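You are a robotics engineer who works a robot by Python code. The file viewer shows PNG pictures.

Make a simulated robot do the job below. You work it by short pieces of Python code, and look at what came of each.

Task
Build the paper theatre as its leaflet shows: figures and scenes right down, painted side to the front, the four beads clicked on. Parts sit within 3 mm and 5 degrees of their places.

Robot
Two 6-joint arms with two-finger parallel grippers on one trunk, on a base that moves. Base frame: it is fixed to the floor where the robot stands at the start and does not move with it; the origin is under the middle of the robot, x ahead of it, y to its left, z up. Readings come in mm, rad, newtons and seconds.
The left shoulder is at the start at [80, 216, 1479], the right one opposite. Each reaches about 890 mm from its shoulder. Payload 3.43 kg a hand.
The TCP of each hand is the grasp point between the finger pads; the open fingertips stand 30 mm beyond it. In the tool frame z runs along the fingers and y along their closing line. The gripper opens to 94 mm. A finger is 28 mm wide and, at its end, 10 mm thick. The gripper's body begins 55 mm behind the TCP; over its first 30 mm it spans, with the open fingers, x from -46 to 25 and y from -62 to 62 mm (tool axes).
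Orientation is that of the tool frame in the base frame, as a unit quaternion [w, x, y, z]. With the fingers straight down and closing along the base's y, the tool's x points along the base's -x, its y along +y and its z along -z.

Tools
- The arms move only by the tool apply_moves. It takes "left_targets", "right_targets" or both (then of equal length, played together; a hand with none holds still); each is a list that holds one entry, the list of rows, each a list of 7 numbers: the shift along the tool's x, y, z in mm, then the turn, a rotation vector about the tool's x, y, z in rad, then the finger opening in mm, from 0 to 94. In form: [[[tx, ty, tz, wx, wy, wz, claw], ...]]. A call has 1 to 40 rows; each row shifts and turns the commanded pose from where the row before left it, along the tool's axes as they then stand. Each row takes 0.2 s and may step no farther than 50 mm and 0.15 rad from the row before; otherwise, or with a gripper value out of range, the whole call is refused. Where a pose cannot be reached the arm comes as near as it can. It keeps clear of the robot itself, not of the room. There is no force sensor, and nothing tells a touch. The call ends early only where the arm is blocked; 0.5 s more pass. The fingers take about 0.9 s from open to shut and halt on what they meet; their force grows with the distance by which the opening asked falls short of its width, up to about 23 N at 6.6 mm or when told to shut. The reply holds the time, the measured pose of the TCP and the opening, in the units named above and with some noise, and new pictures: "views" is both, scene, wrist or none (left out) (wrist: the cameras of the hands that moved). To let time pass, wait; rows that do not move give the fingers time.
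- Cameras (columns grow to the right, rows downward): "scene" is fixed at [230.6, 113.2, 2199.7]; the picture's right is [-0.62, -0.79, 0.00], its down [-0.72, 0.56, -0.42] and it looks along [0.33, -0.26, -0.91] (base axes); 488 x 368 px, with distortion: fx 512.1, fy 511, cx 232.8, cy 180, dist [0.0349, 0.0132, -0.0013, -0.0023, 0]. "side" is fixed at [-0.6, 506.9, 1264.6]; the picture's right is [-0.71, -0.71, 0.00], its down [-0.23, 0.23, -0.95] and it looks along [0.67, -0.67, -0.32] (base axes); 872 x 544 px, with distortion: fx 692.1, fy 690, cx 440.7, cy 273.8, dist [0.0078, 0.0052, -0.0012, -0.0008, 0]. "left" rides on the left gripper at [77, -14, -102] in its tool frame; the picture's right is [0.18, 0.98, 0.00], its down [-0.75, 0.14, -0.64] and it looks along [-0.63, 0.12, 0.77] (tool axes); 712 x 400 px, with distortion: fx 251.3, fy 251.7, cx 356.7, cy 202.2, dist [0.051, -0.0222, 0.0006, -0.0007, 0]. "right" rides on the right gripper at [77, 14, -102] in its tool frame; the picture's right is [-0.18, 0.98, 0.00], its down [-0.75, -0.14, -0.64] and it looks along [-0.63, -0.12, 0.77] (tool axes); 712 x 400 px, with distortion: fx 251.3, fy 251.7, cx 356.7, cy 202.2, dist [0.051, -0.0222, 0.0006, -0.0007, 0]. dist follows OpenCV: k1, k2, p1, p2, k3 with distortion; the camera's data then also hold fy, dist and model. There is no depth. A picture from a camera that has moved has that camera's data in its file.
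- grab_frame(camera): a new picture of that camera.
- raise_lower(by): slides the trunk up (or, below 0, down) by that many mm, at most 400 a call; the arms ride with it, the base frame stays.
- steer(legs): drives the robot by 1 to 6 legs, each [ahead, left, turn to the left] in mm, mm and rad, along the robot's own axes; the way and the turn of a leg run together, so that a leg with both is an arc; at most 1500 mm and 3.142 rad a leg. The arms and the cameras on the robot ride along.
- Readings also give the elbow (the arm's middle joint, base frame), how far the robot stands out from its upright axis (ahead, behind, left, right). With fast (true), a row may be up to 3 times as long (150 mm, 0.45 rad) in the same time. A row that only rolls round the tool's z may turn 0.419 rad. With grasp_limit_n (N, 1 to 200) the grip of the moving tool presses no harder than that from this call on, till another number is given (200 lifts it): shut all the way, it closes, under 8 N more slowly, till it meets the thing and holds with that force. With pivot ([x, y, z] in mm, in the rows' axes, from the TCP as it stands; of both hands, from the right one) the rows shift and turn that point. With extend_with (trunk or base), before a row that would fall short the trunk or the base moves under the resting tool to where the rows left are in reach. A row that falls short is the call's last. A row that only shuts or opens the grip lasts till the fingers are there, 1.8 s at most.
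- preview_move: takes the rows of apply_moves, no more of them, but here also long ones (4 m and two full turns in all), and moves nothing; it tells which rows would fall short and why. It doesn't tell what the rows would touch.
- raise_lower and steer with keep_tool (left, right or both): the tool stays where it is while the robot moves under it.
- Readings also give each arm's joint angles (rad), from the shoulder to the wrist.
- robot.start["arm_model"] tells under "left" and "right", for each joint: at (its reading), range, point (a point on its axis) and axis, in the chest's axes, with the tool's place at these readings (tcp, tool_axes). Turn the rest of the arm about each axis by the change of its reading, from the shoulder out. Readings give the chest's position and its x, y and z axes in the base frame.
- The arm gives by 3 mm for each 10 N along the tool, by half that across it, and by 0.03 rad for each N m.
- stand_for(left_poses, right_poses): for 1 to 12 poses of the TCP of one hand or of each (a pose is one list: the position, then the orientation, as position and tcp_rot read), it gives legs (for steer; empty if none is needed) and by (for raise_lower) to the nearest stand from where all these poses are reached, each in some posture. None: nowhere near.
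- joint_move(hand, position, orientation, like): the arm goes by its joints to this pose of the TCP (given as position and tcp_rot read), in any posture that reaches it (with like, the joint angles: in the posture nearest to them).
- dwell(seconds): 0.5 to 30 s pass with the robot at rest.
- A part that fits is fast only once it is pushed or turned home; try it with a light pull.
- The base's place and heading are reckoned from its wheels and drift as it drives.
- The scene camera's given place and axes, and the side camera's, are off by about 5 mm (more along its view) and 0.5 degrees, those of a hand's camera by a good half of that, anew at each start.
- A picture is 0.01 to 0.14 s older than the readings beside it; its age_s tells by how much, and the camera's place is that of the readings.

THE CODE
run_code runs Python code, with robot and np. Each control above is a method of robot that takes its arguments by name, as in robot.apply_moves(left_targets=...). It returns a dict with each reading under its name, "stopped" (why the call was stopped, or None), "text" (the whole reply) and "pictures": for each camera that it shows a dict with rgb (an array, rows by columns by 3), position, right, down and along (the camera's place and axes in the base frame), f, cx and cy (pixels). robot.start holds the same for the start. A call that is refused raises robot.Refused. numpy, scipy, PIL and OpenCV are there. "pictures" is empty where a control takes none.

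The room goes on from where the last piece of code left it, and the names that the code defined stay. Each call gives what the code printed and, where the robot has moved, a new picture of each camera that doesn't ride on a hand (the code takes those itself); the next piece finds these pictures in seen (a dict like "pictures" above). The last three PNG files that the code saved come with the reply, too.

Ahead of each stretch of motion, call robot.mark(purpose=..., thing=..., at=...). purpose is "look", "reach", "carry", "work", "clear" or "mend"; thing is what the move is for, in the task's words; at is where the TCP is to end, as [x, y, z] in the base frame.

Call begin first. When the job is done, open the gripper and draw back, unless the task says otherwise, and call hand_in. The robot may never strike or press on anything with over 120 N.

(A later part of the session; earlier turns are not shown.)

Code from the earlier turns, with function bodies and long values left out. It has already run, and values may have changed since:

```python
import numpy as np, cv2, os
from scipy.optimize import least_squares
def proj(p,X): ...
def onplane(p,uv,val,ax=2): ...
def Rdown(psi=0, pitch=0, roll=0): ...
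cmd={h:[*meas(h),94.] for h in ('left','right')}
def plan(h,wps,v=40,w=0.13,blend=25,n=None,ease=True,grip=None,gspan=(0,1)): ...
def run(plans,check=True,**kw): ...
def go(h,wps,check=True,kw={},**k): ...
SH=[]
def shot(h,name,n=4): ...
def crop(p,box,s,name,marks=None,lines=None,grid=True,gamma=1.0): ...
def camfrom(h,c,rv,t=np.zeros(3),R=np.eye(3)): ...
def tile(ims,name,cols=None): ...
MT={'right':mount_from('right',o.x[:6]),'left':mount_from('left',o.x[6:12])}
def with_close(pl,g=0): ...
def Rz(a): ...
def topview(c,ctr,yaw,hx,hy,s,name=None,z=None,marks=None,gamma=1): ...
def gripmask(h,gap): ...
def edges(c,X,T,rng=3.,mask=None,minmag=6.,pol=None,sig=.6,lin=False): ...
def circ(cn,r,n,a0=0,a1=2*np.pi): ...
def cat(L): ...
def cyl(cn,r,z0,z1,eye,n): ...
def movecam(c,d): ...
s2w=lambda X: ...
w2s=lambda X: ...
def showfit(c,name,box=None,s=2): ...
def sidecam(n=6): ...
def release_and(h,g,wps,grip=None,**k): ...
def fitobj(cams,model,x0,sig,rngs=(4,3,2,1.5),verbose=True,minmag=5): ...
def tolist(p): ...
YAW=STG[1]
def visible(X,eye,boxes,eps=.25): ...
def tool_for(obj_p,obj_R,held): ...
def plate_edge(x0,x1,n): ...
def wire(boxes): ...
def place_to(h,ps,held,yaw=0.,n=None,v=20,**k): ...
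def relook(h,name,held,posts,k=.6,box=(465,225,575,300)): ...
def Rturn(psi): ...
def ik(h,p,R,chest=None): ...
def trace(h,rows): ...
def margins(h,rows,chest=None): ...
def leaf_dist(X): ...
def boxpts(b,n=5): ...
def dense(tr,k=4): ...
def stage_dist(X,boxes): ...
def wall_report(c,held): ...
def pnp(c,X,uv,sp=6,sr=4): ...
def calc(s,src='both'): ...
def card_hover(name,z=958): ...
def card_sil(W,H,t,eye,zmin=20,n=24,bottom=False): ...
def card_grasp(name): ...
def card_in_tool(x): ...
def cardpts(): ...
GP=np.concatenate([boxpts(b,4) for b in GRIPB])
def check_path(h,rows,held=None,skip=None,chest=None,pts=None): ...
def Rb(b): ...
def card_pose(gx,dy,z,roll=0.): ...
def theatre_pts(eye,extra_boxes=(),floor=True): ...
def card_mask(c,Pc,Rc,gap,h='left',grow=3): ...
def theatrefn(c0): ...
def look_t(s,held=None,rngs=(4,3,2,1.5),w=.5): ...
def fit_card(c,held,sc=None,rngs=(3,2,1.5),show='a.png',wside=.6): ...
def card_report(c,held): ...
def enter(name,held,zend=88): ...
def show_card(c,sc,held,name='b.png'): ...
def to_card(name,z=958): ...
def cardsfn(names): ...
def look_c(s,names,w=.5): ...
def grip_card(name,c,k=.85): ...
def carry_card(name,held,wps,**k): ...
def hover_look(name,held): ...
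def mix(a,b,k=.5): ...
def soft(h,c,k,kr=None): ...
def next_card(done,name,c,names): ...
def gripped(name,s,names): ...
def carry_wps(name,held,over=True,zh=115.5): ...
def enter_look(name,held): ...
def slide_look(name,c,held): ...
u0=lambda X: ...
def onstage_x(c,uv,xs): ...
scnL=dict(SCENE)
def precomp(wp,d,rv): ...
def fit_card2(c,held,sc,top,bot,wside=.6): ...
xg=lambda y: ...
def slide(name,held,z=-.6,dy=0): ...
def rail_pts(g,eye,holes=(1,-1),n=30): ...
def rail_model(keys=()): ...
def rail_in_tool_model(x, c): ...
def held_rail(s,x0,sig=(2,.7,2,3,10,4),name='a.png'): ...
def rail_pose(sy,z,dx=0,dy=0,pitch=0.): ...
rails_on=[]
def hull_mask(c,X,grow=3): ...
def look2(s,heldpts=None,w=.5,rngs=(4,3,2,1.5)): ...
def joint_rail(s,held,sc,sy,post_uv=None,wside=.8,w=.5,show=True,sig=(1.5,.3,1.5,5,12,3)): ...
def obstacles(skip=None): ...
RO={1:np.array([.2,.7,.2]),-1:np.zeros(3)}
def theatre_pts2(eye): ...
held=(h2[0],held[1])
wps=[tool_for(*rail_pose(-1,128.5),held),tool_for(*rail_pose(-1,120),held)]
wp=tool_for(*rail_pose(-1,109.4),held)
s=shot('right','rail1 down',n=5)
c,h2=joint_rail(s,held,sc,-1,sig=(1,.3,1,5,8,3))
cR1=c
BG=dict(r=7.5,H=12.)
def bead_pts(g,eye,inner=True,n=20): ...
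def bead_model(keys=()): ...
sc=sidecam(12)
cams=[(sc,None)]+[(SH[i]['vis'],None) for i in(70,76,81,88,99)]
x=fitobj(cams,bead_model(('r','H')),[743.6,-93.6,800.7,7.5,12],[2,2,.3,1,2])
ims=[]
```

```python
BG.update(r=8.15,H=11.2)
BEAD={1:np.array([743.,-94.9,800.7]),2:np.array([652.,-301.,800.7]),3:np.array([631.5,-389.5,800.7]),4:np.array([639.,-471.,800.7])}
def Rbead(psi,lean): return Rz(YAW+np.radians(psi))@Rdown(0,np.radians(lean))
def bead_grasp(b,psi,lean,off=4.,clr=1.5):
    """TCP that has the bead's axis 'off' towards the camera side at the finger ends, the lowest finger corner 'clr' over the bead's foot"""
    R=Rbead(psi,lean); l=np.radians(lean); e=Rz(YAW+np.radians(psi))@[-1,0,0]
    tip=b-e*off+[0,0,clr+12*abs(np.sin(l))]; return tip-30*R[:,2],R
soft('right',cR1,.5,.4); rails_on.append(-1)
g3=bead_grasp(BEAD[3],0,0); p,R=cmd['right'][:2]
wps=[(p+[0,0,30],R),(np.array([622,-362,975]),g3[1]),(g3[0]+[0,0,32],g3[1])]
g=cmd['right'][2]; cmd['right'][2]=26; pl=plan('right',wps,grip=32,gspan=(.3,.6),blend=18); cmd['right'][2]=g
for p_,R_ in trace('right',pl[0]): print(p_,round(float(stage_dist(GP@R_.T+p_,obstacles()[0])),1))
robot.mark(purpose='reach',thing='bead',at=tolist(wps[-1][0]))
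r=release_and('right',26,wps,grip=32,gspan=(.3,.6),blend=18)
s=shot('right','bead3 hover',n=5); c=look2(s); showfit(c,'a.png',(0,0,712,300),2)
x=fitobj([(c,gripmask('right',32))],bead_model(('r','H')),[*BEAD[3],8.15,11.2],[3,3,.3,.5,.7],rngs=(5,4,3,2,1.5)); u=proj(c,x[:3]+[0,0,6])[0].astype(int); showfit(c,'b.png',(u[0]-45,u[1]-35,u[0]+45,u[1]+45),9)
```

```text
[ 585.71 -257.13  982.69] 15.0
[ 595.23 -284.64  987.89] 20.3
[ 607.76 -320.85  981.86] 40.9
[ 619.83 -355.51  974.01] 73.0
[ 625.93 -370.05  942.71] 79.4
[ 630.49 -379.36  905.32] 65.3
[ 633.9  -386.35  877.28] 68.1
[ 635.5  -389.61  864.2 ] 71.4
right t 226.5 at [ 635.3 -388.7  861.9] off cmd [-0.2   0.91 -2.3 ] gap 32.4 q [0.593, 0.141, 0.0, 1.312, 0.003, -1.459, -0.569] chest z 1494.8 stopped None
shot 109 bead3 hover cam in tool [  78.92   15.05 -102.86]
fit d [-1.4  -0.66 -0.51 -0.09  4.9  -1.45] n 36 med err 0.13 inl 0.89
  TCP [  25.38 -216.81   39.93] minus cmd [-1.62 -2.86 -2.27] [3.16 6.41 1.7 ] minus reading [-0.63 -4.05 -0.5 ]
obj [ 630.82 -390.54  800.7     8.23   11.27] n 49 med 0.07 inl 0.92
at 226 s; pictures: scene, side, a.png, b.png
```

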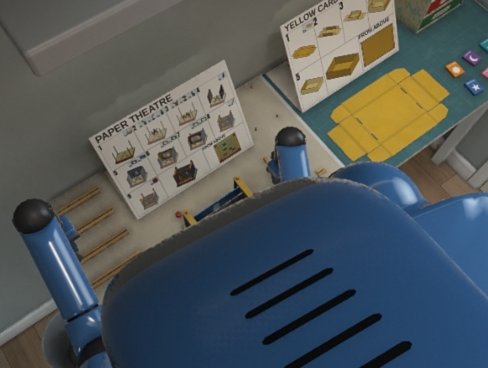

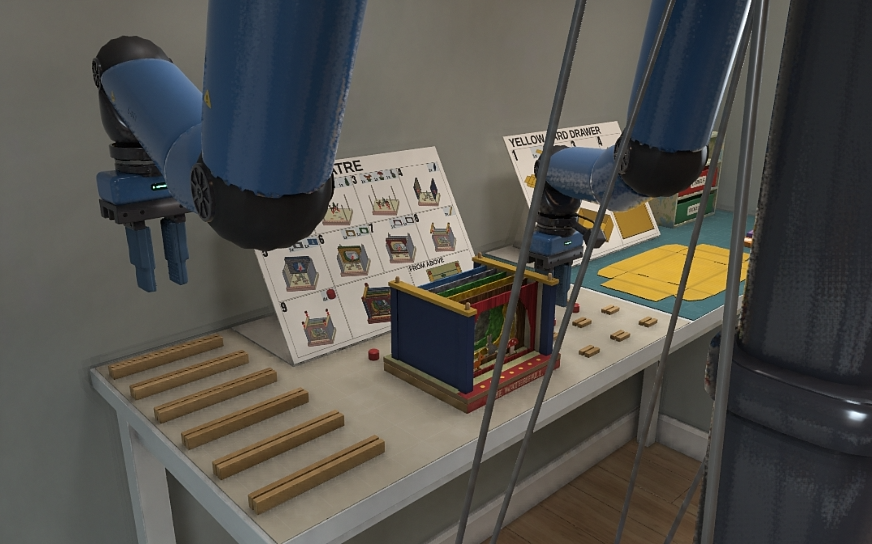

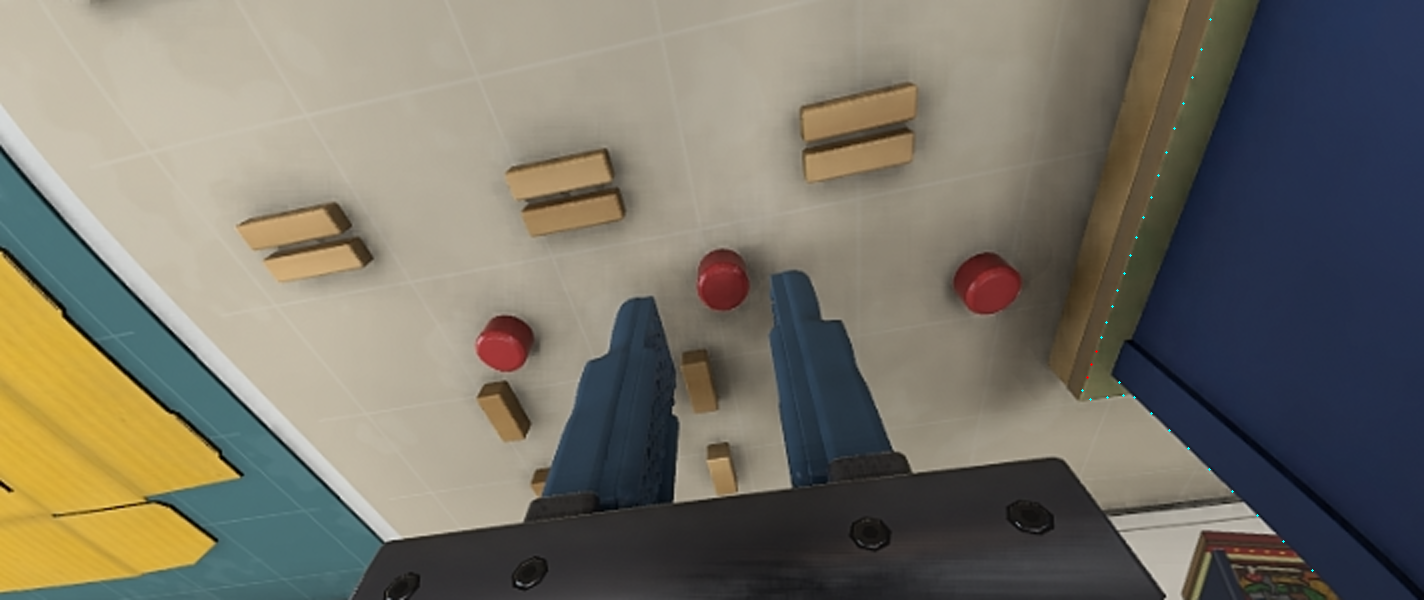

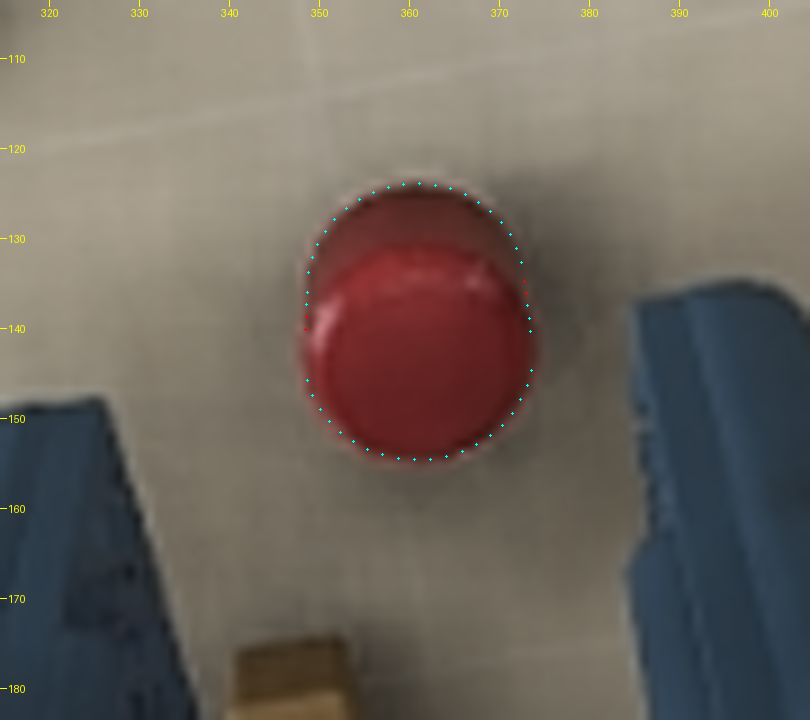

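```python
BG.update(r=8.22,H=11.3); BEAD[3]=x[:3].copy(); m=gripmask('right',32)
for k in(2,4): BEAD[k]=fitobj([(c,m)],bead_model(),BEAD[k],[3,3,.2],rngs=(5,4,3,2,1.5))
soft('right',c,.8,.7); g3=bead_grasp(BEAD[3],0,0)
robot.mark(purpose='reach',thing='bead',at=tolist(g3[0]))
r=run({'right':with_close(plan('right',[g3],v=11,grip=25,gspan=(.4,1)))})
s=shot('right','bead3 gripped',n=5); c=look2(s)
def held_bead(s,Rup,x0,sig=(2,.5,1.),name='b.png'):
    """Rup: the bead's axes in the tool frame"""
    cc=camfrom(s['hand'],*MT[s['hand']]); cc['rgb']=s['rgb']
    def mod(x,c):
        X,T=bead_pts(BG,(c['position']-x[:3])@Rup,n=30); keep=np.abs((X@Rup.T)[:,1])<6.5; return X[keep]@Rup.T+x[:3],T[keep]@Rup.T
    x=fitobj([(cc,None)],mod,x0,sig,rngs=(4,3,2,1.5)); u=proj(cc,x+Rup@[0,0,6])[0].astype(int); showfit(cc,name,(u[0]-45,u[1]-35,u[0]+45,u[1]+45),9); return x,Rup
t,R=c['tool']; print('by place',R.T@(BEAD[3]-t))
held=held_bead(s,g3[1].T@Rz(YAW),R.T@(BEAD[3]-t)*[1,0,1])
```

```text
obj [ 650.6  -305.76  801.76] n 50 med 0.09 inl 1.00
obj [ 637.73 -471.06  802.52] n 49 med 0.09 inl 0.94
right t 228.4 at [ 638.1 -384.9  833.5] off cmd [3.28 5.74 1.3 ] gap 15.6 q [0.583, 0.162, 0.0, 1.19, 0.003, -1.351, -0.559] chest z 1494.8 stopped None
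shot 110 bead3 gripped cam in tool [  77.32   13.9  -100.98]
fit d [ 0.43  1.51 -0.04  1.3   0.47  1.67] n 30 med err 0.17 inl 0.70
  TCP [  28.97 -212.98    9.98] minus cmd [ 2.63  2.03 -0.22] [ 2.24 -1.18  4.13] minus reading [-0.36 -3.73 -0.96]
by place [ 6.67 -2.07 31.26]
obj [ 4.55 -0.48 33.2 ] n 36 med 0.09 inl 0.97
at 228 s; pictures: scene, side, b.png
```

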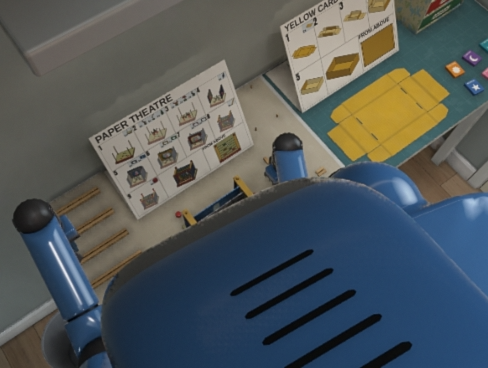

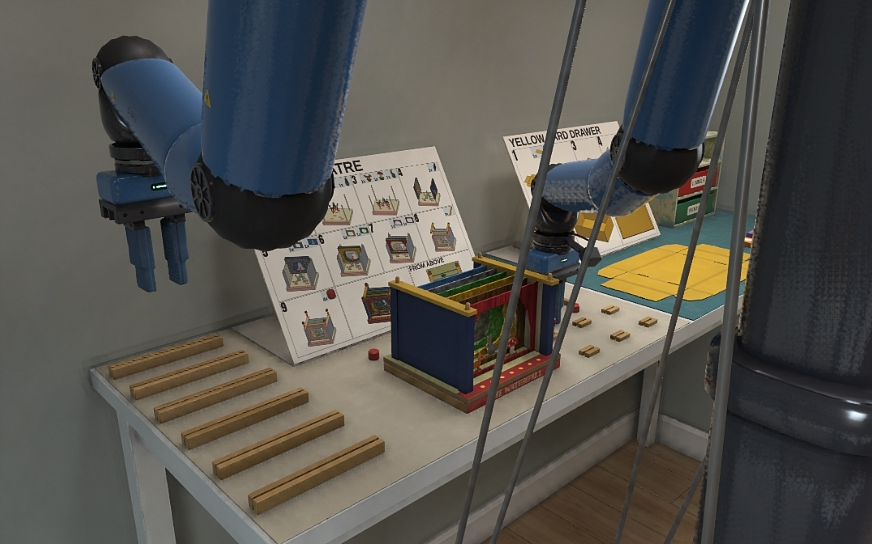

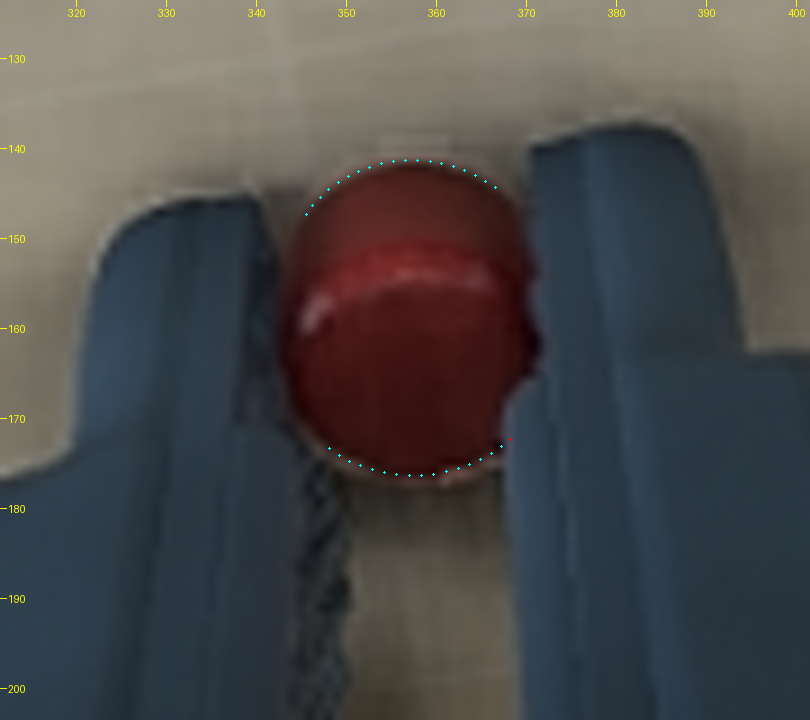

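```python
held=(np.array([5.3,-.3,32.0]),held[1]); soft('right',c,.6,.5)
def bead_at(sx,sy,z,held,R,d=(0,0)): return s2w([sx*67.9+d[0],sy*82.9+d[1],z])-R@held[0],R
Rp=Rbead(0,0); hv=bead_at(-1,-1,135,held,Rp); p,R=cmd['right'][:2]
wps=[(p+[0,0,35],R),(np.array([565,-300,995]),Rp),(hv[0]+[0,-6,10],Rp),hv]
pl=plan('right',wps,v=38,blend=22)
for p_,R_ in trace('right',pl[0]): print(p_,round(float(stage_dist(GP@R_.T+p_,obstacles()[0])),1))
robot.mark(purpose='carry',thing='bead',at=tolist(hv[0])); r=run({'right':pl})
beadbox=np.concatenate([circ([0,0,z_],8.3,12)[0] for z_ in(0,12.3)])
s=shot('right','bead3 over post',n=6); sc=sidecam(10); c=look2(s,beadbox@held[1].T+held[0]); showfit(c,'a.png',(0,0,712,300),2)
post=lambda sx,sy,z_,r_:s2w(circ([sx*67.9,sy*82.9,z_],r_,25)[0])
tile([crop(c,(320,105,400,190),10,None,gamma=.7,lines=[proj(c,post(-1,-1,z_,r_)) for z_,r_ in((125,1.65),(123.5,3))]),crop(sc,(520,240,580,300),14,None,gamma=.7)],'b.png')
```

```text
[ 636.42 -389.46  850.6 ] 71.2
[ 629.19 -380.41  879.81] 62.3
[ 614.98 -362.6   905.49] 50.4
[ 600.85 -344.91  930.79] 55.5
[ 586.73 -327.22  956.09] 45.7
[ 572.57 -309.41  981.36] 31.0
[ 559.08 -285.3   996.33] 21.2
[ 549.89 -261.08  995.92] 18.9
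[ 549.49 -255.88  989.  ] 12.2
right t 230.7 at [ 551.7 -253.3  990.7] off cmd [2.21 2.58 1.7 ] gap 15.6 q [0.342, -0.251, 0.0, 2.133, 0.002, -1.878, -0.316] chest z 1494.8 stopped None
shot 111 bead3 over post cam in tool [  78.93   14.37 -101.93]
fit d [-0.35  2.6   0.82 -4.78  0.12 -5.73] n 299 med err 0.14 inl 0.88
  TCP [-61.66 -82.2  168.23] minus cmd [0.94 0.4  1.23] [-4.14 -1.15 -3.4 ] minus reading [-0.35 -2.31 -0.48]
at 231 s; pictures: scene, side, a.png, b.png
```

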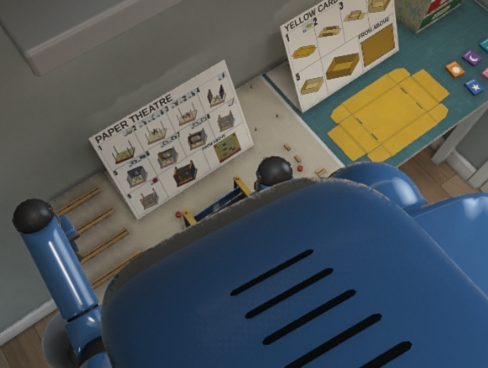

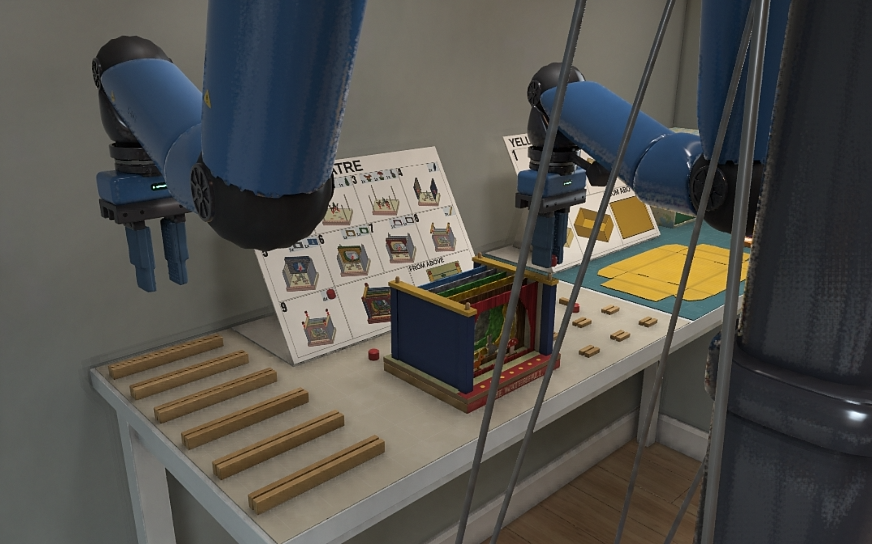

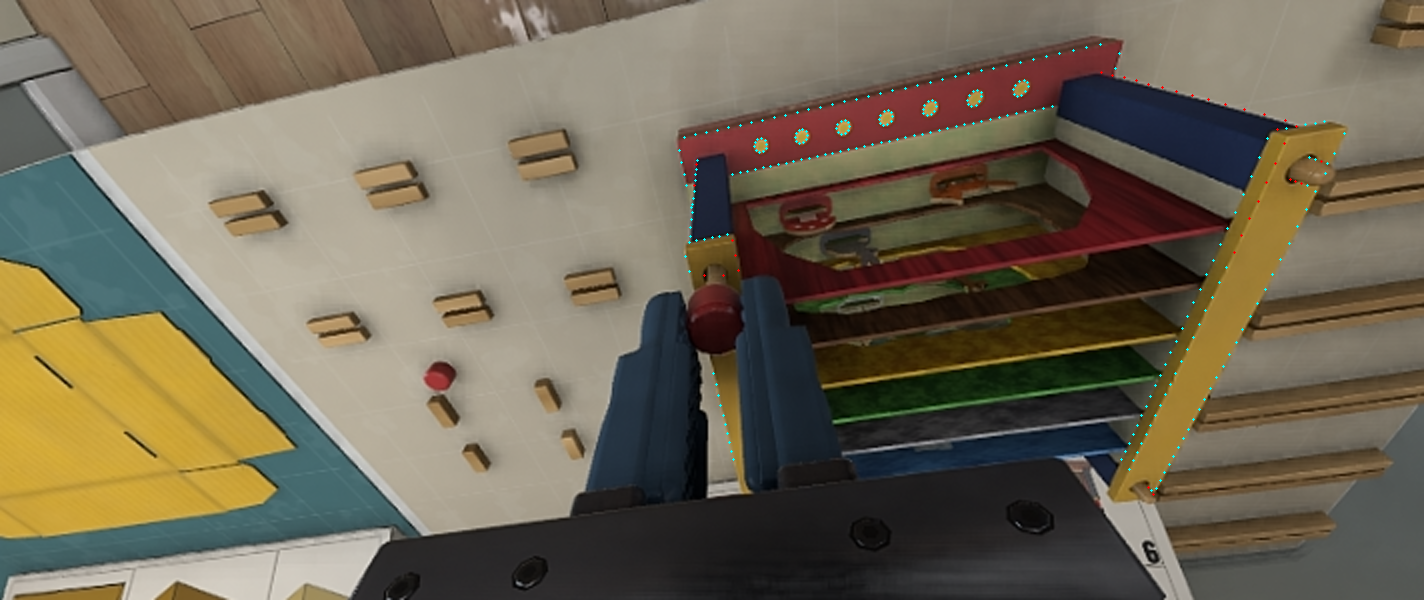

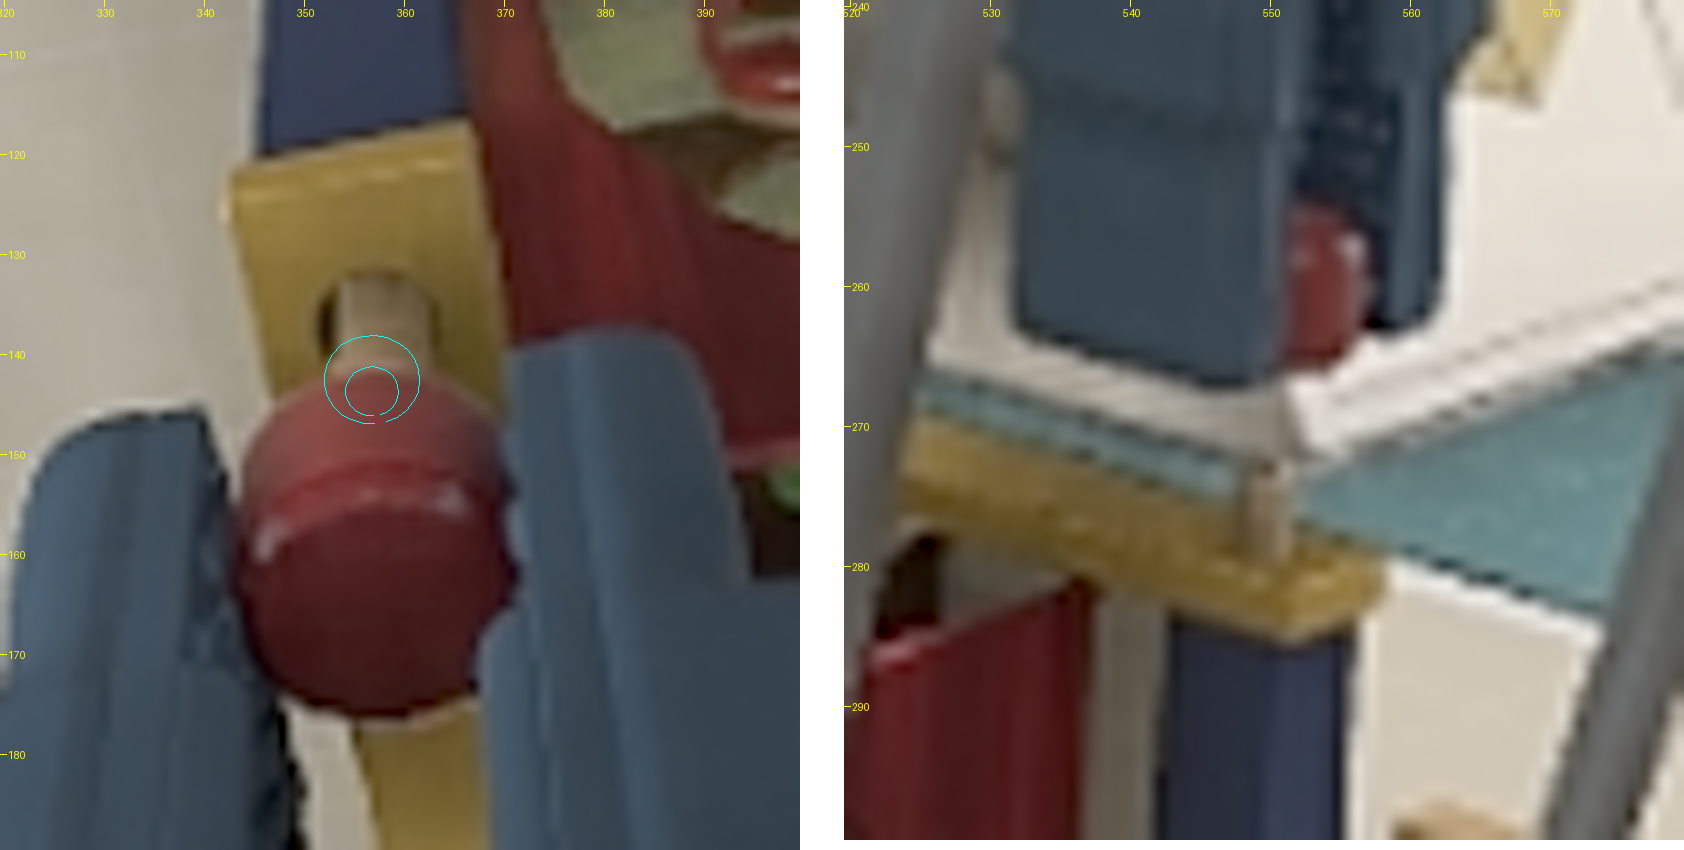

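```python
def shiftcam(c,X,duv):
    """turn the camera a little so that X falls duv further in its picture"""
    o=least_squares(lambda d:np.r_[(proj(movecam(c,np.r_[0,0,0,d]),X)[0]-proj(c,X)[0]-duv)*100,d*1e-3],np.zeros(3)); return movecam(c,np.r_[0,0,0,o.x])
def post_bias(cam,sx,sy,z0,z1,r=2.95):
    """how far, across the post, its outline lies from the model (mm, as a stage vector)"""
    eye=w2s(cam['position']); pc=np.array([sx*67.9,sy*82.9,0]); X,T=cyl(pc,r,z0,z1,eye,6); ok,m,n,mx=edges(cam,s2w(X),T,2.,None,4)
    d=pc[:2]-eye[:2]; d/=np.linalg.norm(d); q=np.array([-d[1],d[0],0])
    px=((proj(cam,s2w(X+q))-proj(cam,s2w(X)))*n).sum(1); e=((m-proj(cam,s2w(X)))*n).sum(1)/px
    a,b=[np.median(e[k][ok[k]]) if ok[k].any() else np.nan for k in(slice(0,6),slice(6,12))]; print('  post edges',round(a,2),round(b,2),'across',q); return (a+b)/2*q
def joint_bead(s,c,held,sc,sx,sy,bh=None,bs=None,sig=(1.5,.4,1.2),show=True,wside=1.):
    t,R=c['tool']; x0=held[0].copy(); x=x0.copy(); g=s['gap']/2; Rup=held[1]
    bh=np.zeros(3) if bh is None else bh; bs=np.zeros(3) if bs is None else bs; dside=(bs-bh)@Rz(YAW).T
    for rng in(3,2,1.5):
        X,T=bead_pts(BG,((c['position']-t)@R-x)@Rup,n=30); k=np.abs((X@Rup.T)[:,1])<6.5; Xh,Th=X[k]@Rup.T,T[k]@Rup.T
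        e=(sc['position']-t)@R; X,T=bead_pts(dict(r=BG['r'],H=BG['H']+.4),(e-x)@Rup,n=30); X,T=X@Rup.T,T@Rup.T
        k=visible(X+x,e,[[-15.5,15.5,g+.5,g+18,-60,31.2],[-15.5,15.5,-g-18,-g-.5,-60,31.2]],0); Xs,Ts=X[k],T[k]
        A_=edges(c,(Xh+x)@R.T+t,Th@R.T,rng,None,5); B_=edges(sc,(Xs+x)@R.T+t+dside,Ts@R.T,min(rng,2),None,5)
        def f(x):
            r=[ww*((proj(cc,(Q[ok]+x)@R.T+t+dd)-m[ok])*n[ok]).sum(1)/.25 for cc,Q,(ok,m,n,_),ww,dd in((c,Xh,A_,.5,0),(sc,Xs,B_,.6*wside,dside)) if ok.any()]
            return np.concatenate(r+[(x-x0)/sig])
        o=least_squares(f,x,loss='cauchy',f_scale=max(1,rng-1)); x=o.x
    b=w2s(t+R@x)-bh-[sx*67.9,sy*82.9,0]; print('  held',x,'bead minus post',b,'n side',B_[0].sum())
    if show:
        for cc,Q,(ok,m,n,_),dd in((c,Xh,A_,0),(sc,Xs,B_,dside)):
            Xw=(Q[ok]+x)@R.T+t+dd; cc['fitb']=(Xw,m[ok],((proj(cc,Xw)-m[ok])*n[ok]).sum(1) if ok.any() else [])
        u=proj(c,t+R@x)[0].astype(int); v=proj(sc,t+R@x)[0].astype(int)
        tile([showfit({**c,'fit':c['fitb']},None,(u[0]-40,u[1]-50,u[0]+40,u[1]+35),10),showfit({**sc,'fit':sc['fitb']},None,(v[0]-25,v[1]-25,v[0]+25,v[1]+25),17)],'b.png')
    return (x,Rup),b
bh=post_bias(c,-1,-1,117,121); bs=post_bias(sc,-1,-1,118,122.5)
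h2,b=joint_bead(s,c,held,sc,-1,-1,bh,bs)
```

```text
post edges 0.62 0.76 across [0.19 0.98 0.  ]
  post edges -1.77 2.52 across [0.8 0.6 0. ]
  held [ 5.37 -0.42 31.56] bead minus post [  0.78  -0.51 136.67] n side 22
at 231 s; pictures: b.png
```

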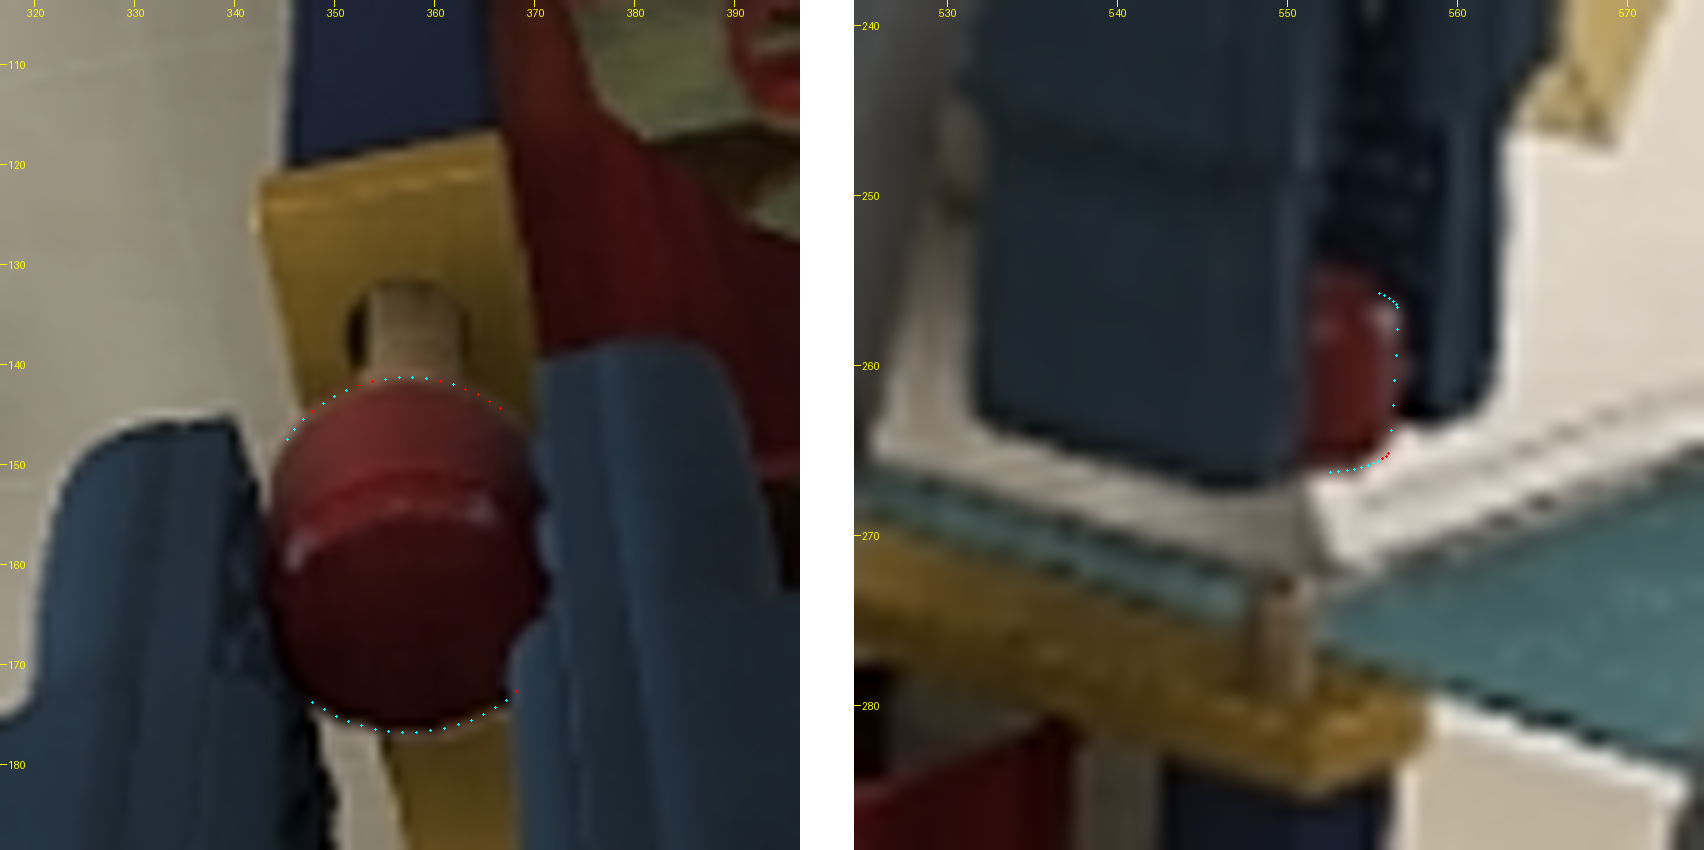

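```python
held=h2; soft('right',c,.7,.5); PB={(-1,-1):bh.copy()}
def bead_wp(sx,sy,z,held,R): return bead_at(sx,sy,z,held,R,PB[(sx,sy)][:2])
wps=[bead_wp(-1,-1,129,held,Rp),bead_wp(-1,-1,121.5,held,Rp)]
robot.mark(purpose='carry',thing='bead',at=tolist(wps[-1][0])); go('right',wps,v=3.5,blend=2)
def bead_look(sx,sy,held,name='on post',sig=(.7,.3,.7),show=True):
    s=shot('right',name,n=5); sc=sidecam(8); c=look2(s,beadbox@held[1].T+held[0]); h,b=joint_bead(s,c,held,sc,sx,sy,PB[(sx,sy)],None,sig=sig,show=show); return s,c,h,b
s,c,h2,b=bead_look(-1,-1,held)
```

```text
right t 232.0 at [ 548.5 -251.7  978.1] off cmd [-1.21  3.38  3.04] gap 15.5 q [0.337, -0.264, 0.0, 2.101, 0.0, -1.833, -0.311] chest z 1494.6 stopped None
shot 112 on post cam in tool [  77.66   14.74 -103.61]
fit d [-1.48  4.05  1.18 -8.48 -1.32 -6.51] n 286 med err 0.12 inl 0.88
  TCP [-63.89 -79.9  155.91] minus cmd [-1.49  1.89  2.85] [-9.02 -3.51 -4.24] minus reading [ 0.04 -1.83 -1.04]
  held [ 5.58 -0.39 31.5 ] bead minus post [ -1.58   1.67 124.4 ] n side 22
at 232 s; pictures: scene, side, b.png
```

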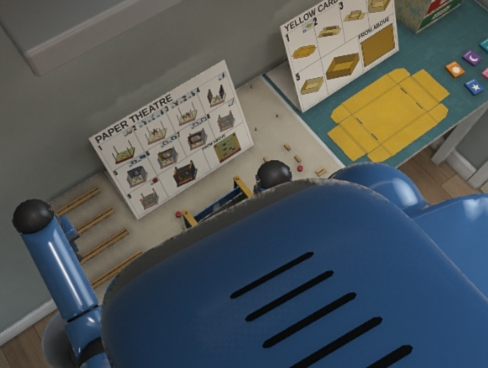

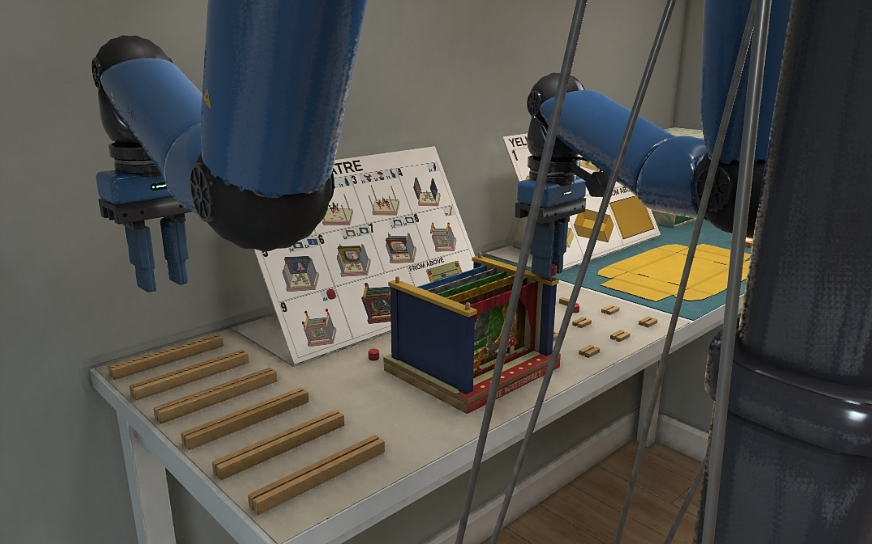

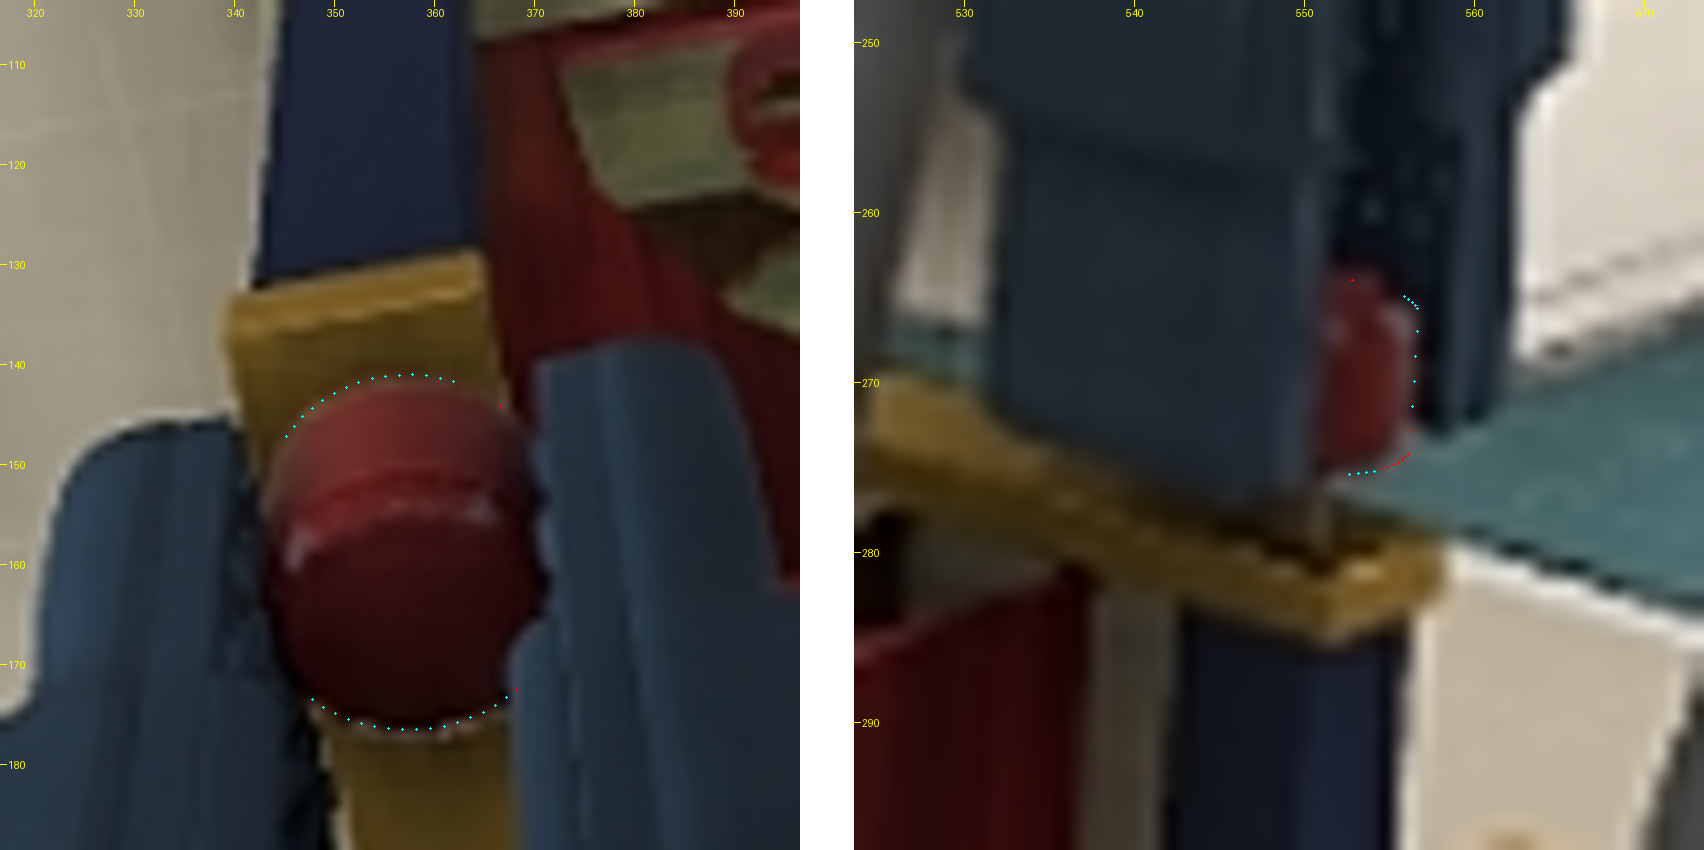

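```python
held=h2; p,R=cmd['right'][:2]; t=c['tool'][0]
d=np.array([-b[0],-b[1],0])
wps=[(p+Rz(YAW)@(d*.15)+[0,0,1.6],R),(p+Rz(YAW)@d+[0,0,1.4],R),(p+Rz(YAW)@d+[0,0,0.],R)]
robot.mark(purpose='mend',thing='bead',at=tolist(wps[-1][0])); go('right',wps,v=1.2,blend=.3)
cmd['right'][0]=cmd['right'][0]-Rz(YAW)@d*.85
s,c,h2,b=bead_look(-1,-1,held)
```

```text
right t 233.3 at [ 548.6 -253.9  975.9] off cmd [-2.65  2.89  0.84] gap 15.5 q [0.344, -0.258, 0.0, 2.089, 0.002, -1.827, -0.318] chest z 1494.4 stopped None
shot 113 on post cam in tool [  76.65   15.01 -100.81]
fit d [-0.4   2.89 -0.01 -5.66  0.65 -6.25] n 291 med err 0.14 inl 0.89
  TCP [-62.56 -81.91 152.7 ] minus cmd [-0.4   0.13 -0.36] [-5.7  -1.29 -3.94] minus reading [ 0.77 -1.76 -0.59]
  held [ 5.26 -0.58 32.08] bead minus post [ -0.01  -0.43 120.61] n side 21
at 233 s; pictures: scene, side, b.png
```

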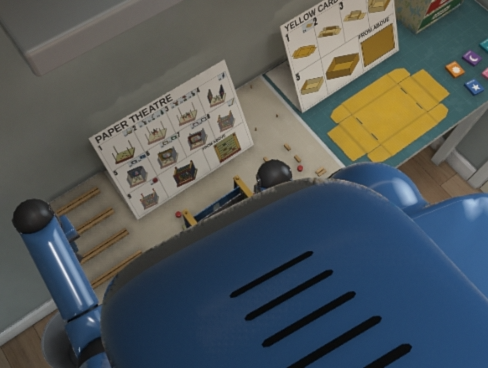

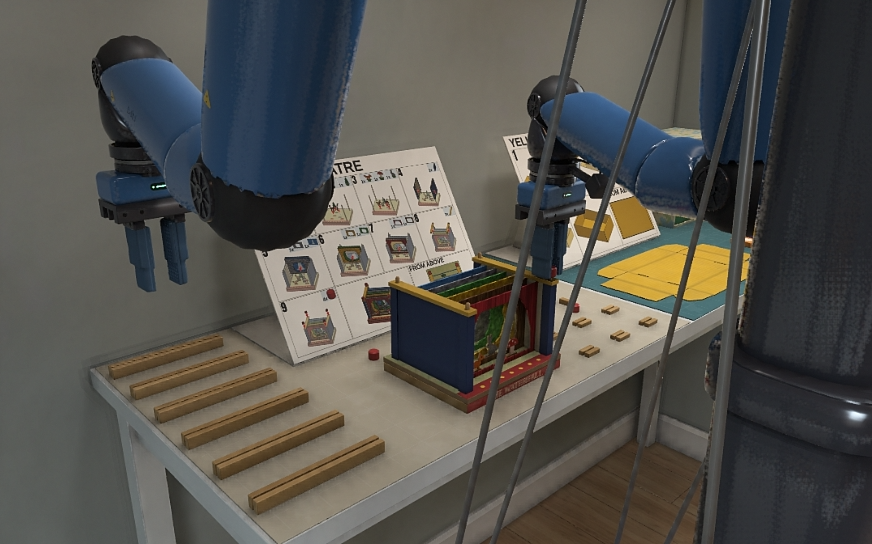

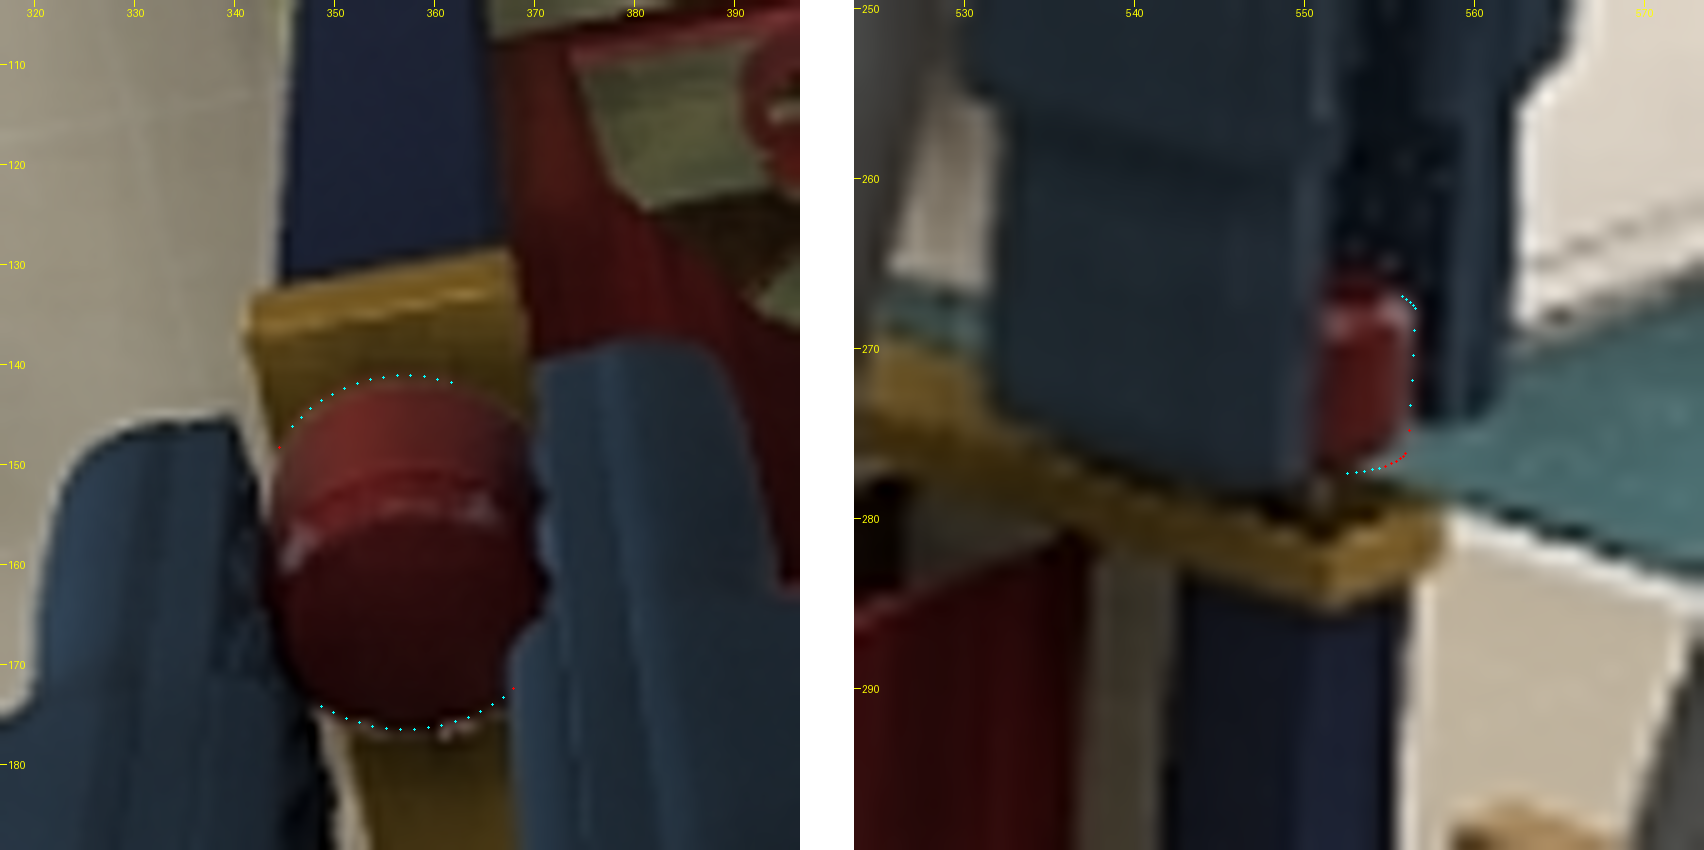

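```python
p,R=cmd['right'][:2]; soft('right',c,.4,.3); p=cmd['right'][0]
tgt=p+[0,0,111.3-w2s(p+R@held[0])[2]]
robot.mark(purpose='work',thing='bead',at=tolist(tgt)); go('right',[(tgt,None)],v=2.5)
s,c,h2,b=bead_look(-1,-1,held,'pressed',sig=(.7,.3,1.5))
```

```text
right t 234.6 at [ 550.  -252.7  972. ] off cmd [0.22 2.58 7.2 ] gap 15.6 q [0.339, -0.262, 0.0, 2.075, -0.002, -1.806, -0.312] chest z 1494.7 stopped None
shot 114 pressed cam in tool [  79.23   13.95 -100.94]
fit d [-0.51  3.3   2.52 -9.3  -1.94 -5.74] n 291 med err 0.14 inl 0.89
  TCP [-62.42 -81.43 148.45] minus cmd [-0.1   0.56  5.65] [-10.27  -4.85  -2.94] minus reading [ 0.79 -2.01 -1.02]
  held [ 4.56 -0.85 32.94] bead minus post [  0.97  -0.44 115.5 ] n side 20
at 235 s; pictures: scene, side, b.png
```

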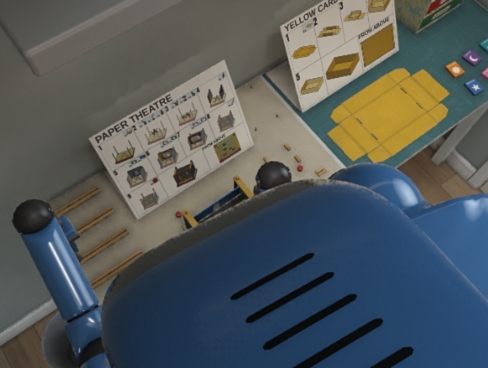

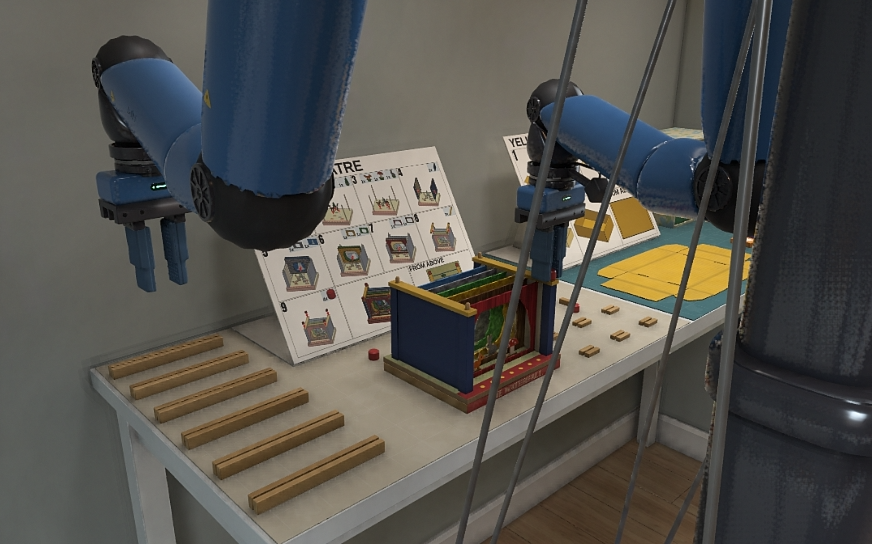

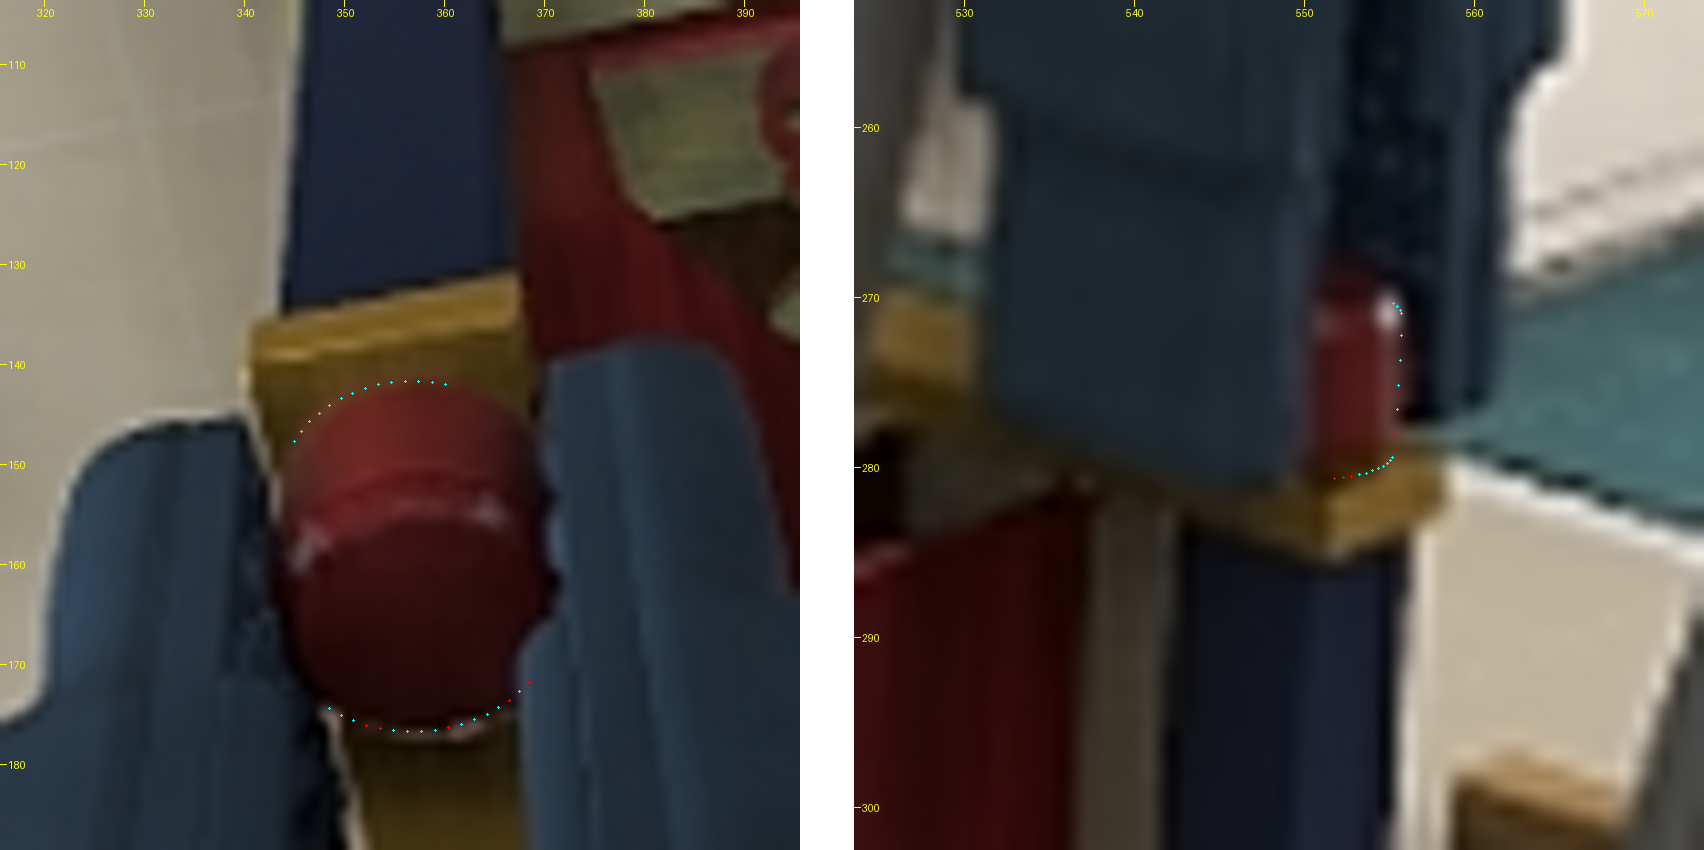

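```python
def light_pull(defl,up=5.):
    p=cmd['right'][0]; robot.mark(purpose='work',thing='bead',at=tolist(p+[0,0,defl+up]))
    go('right',[(p+[0,0,defl],None)],n=2)
    pl=plan('right',[(cmd['right'][0]+[0,0,up],None)],n=3); z=[0,0,0,0,0,0,0.]
    run({'right':([z,z]+pl[0],pl[1])},grasp_limit_n=2.5)
def after_pull(sx,sy,held):
    s=shot('right','pulled',n=5); sc=sidecam(8); c=look2(s,np.r_[beadbox,beadbox-[0,0,7]]@held[1].T+held[0]); t,R=c['tool']
    seat=s2w([sx*67.9,sy*82.9,116.5]+PB[(sx,sy)]); u=proj(c,seat)[0].astype(int); v=proj(sc,seat)[0].astype(int)
    rings=lambda cam,o:[proj(cam,circ(o+[0,0,z_],8.2,30)[0]) for z_ in(0,11.3)]
    tile([crop(c,(u[0]-40,u[1]-45,u[0]+40,u[1]+40),10,None,gamma=.7,lines=rings(c,seat)+[(l,(255,0,255)) for l in rings(c,t+R@held[0])]),crop(sc,(v[0]-25,v[1]-28,v[0]+25,v[1]+22),17,None,gamma=.7)],'b.png'); return s,c
light_pull(5.4); s,c=after_pull(-1,-1,held)
```

```text
right t 235.2 at [ 550.2 -252.9  971.9] off cmd [0.42 2.38 1.7 ] gap 15.5 q [0.34, -0.262, 0.0, 2.077, 0.0, -1.813, -0.314] chest z 1494.6 stopped None
right t 237.0 at [ 550.1 -253.4  974.6] off cmd [ 0.32  1.88 -0.6 ] gap 16.4 q [0.342, -0.26, 0.0, 2.087, 0.002, -1.826, -0.316] chest z 1494.9 stopped None
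shot 115 pulled cam in tool [  77.46   14.14 -101.55]
fit d [-0.42  2.76 -0.1  -4.45  0.91 -6.64] n 295 med err 0.14 inl 0.88
  TCP [-62.11 -81.78 152.2 ] minus cmd [ 0.21  0.21 -1.  ] [-3.15 -0.14 -4.16] minus reading [ 0.06 -1.9  -0.2 ]
at 237 s; pictures: scene, side, b.png
```

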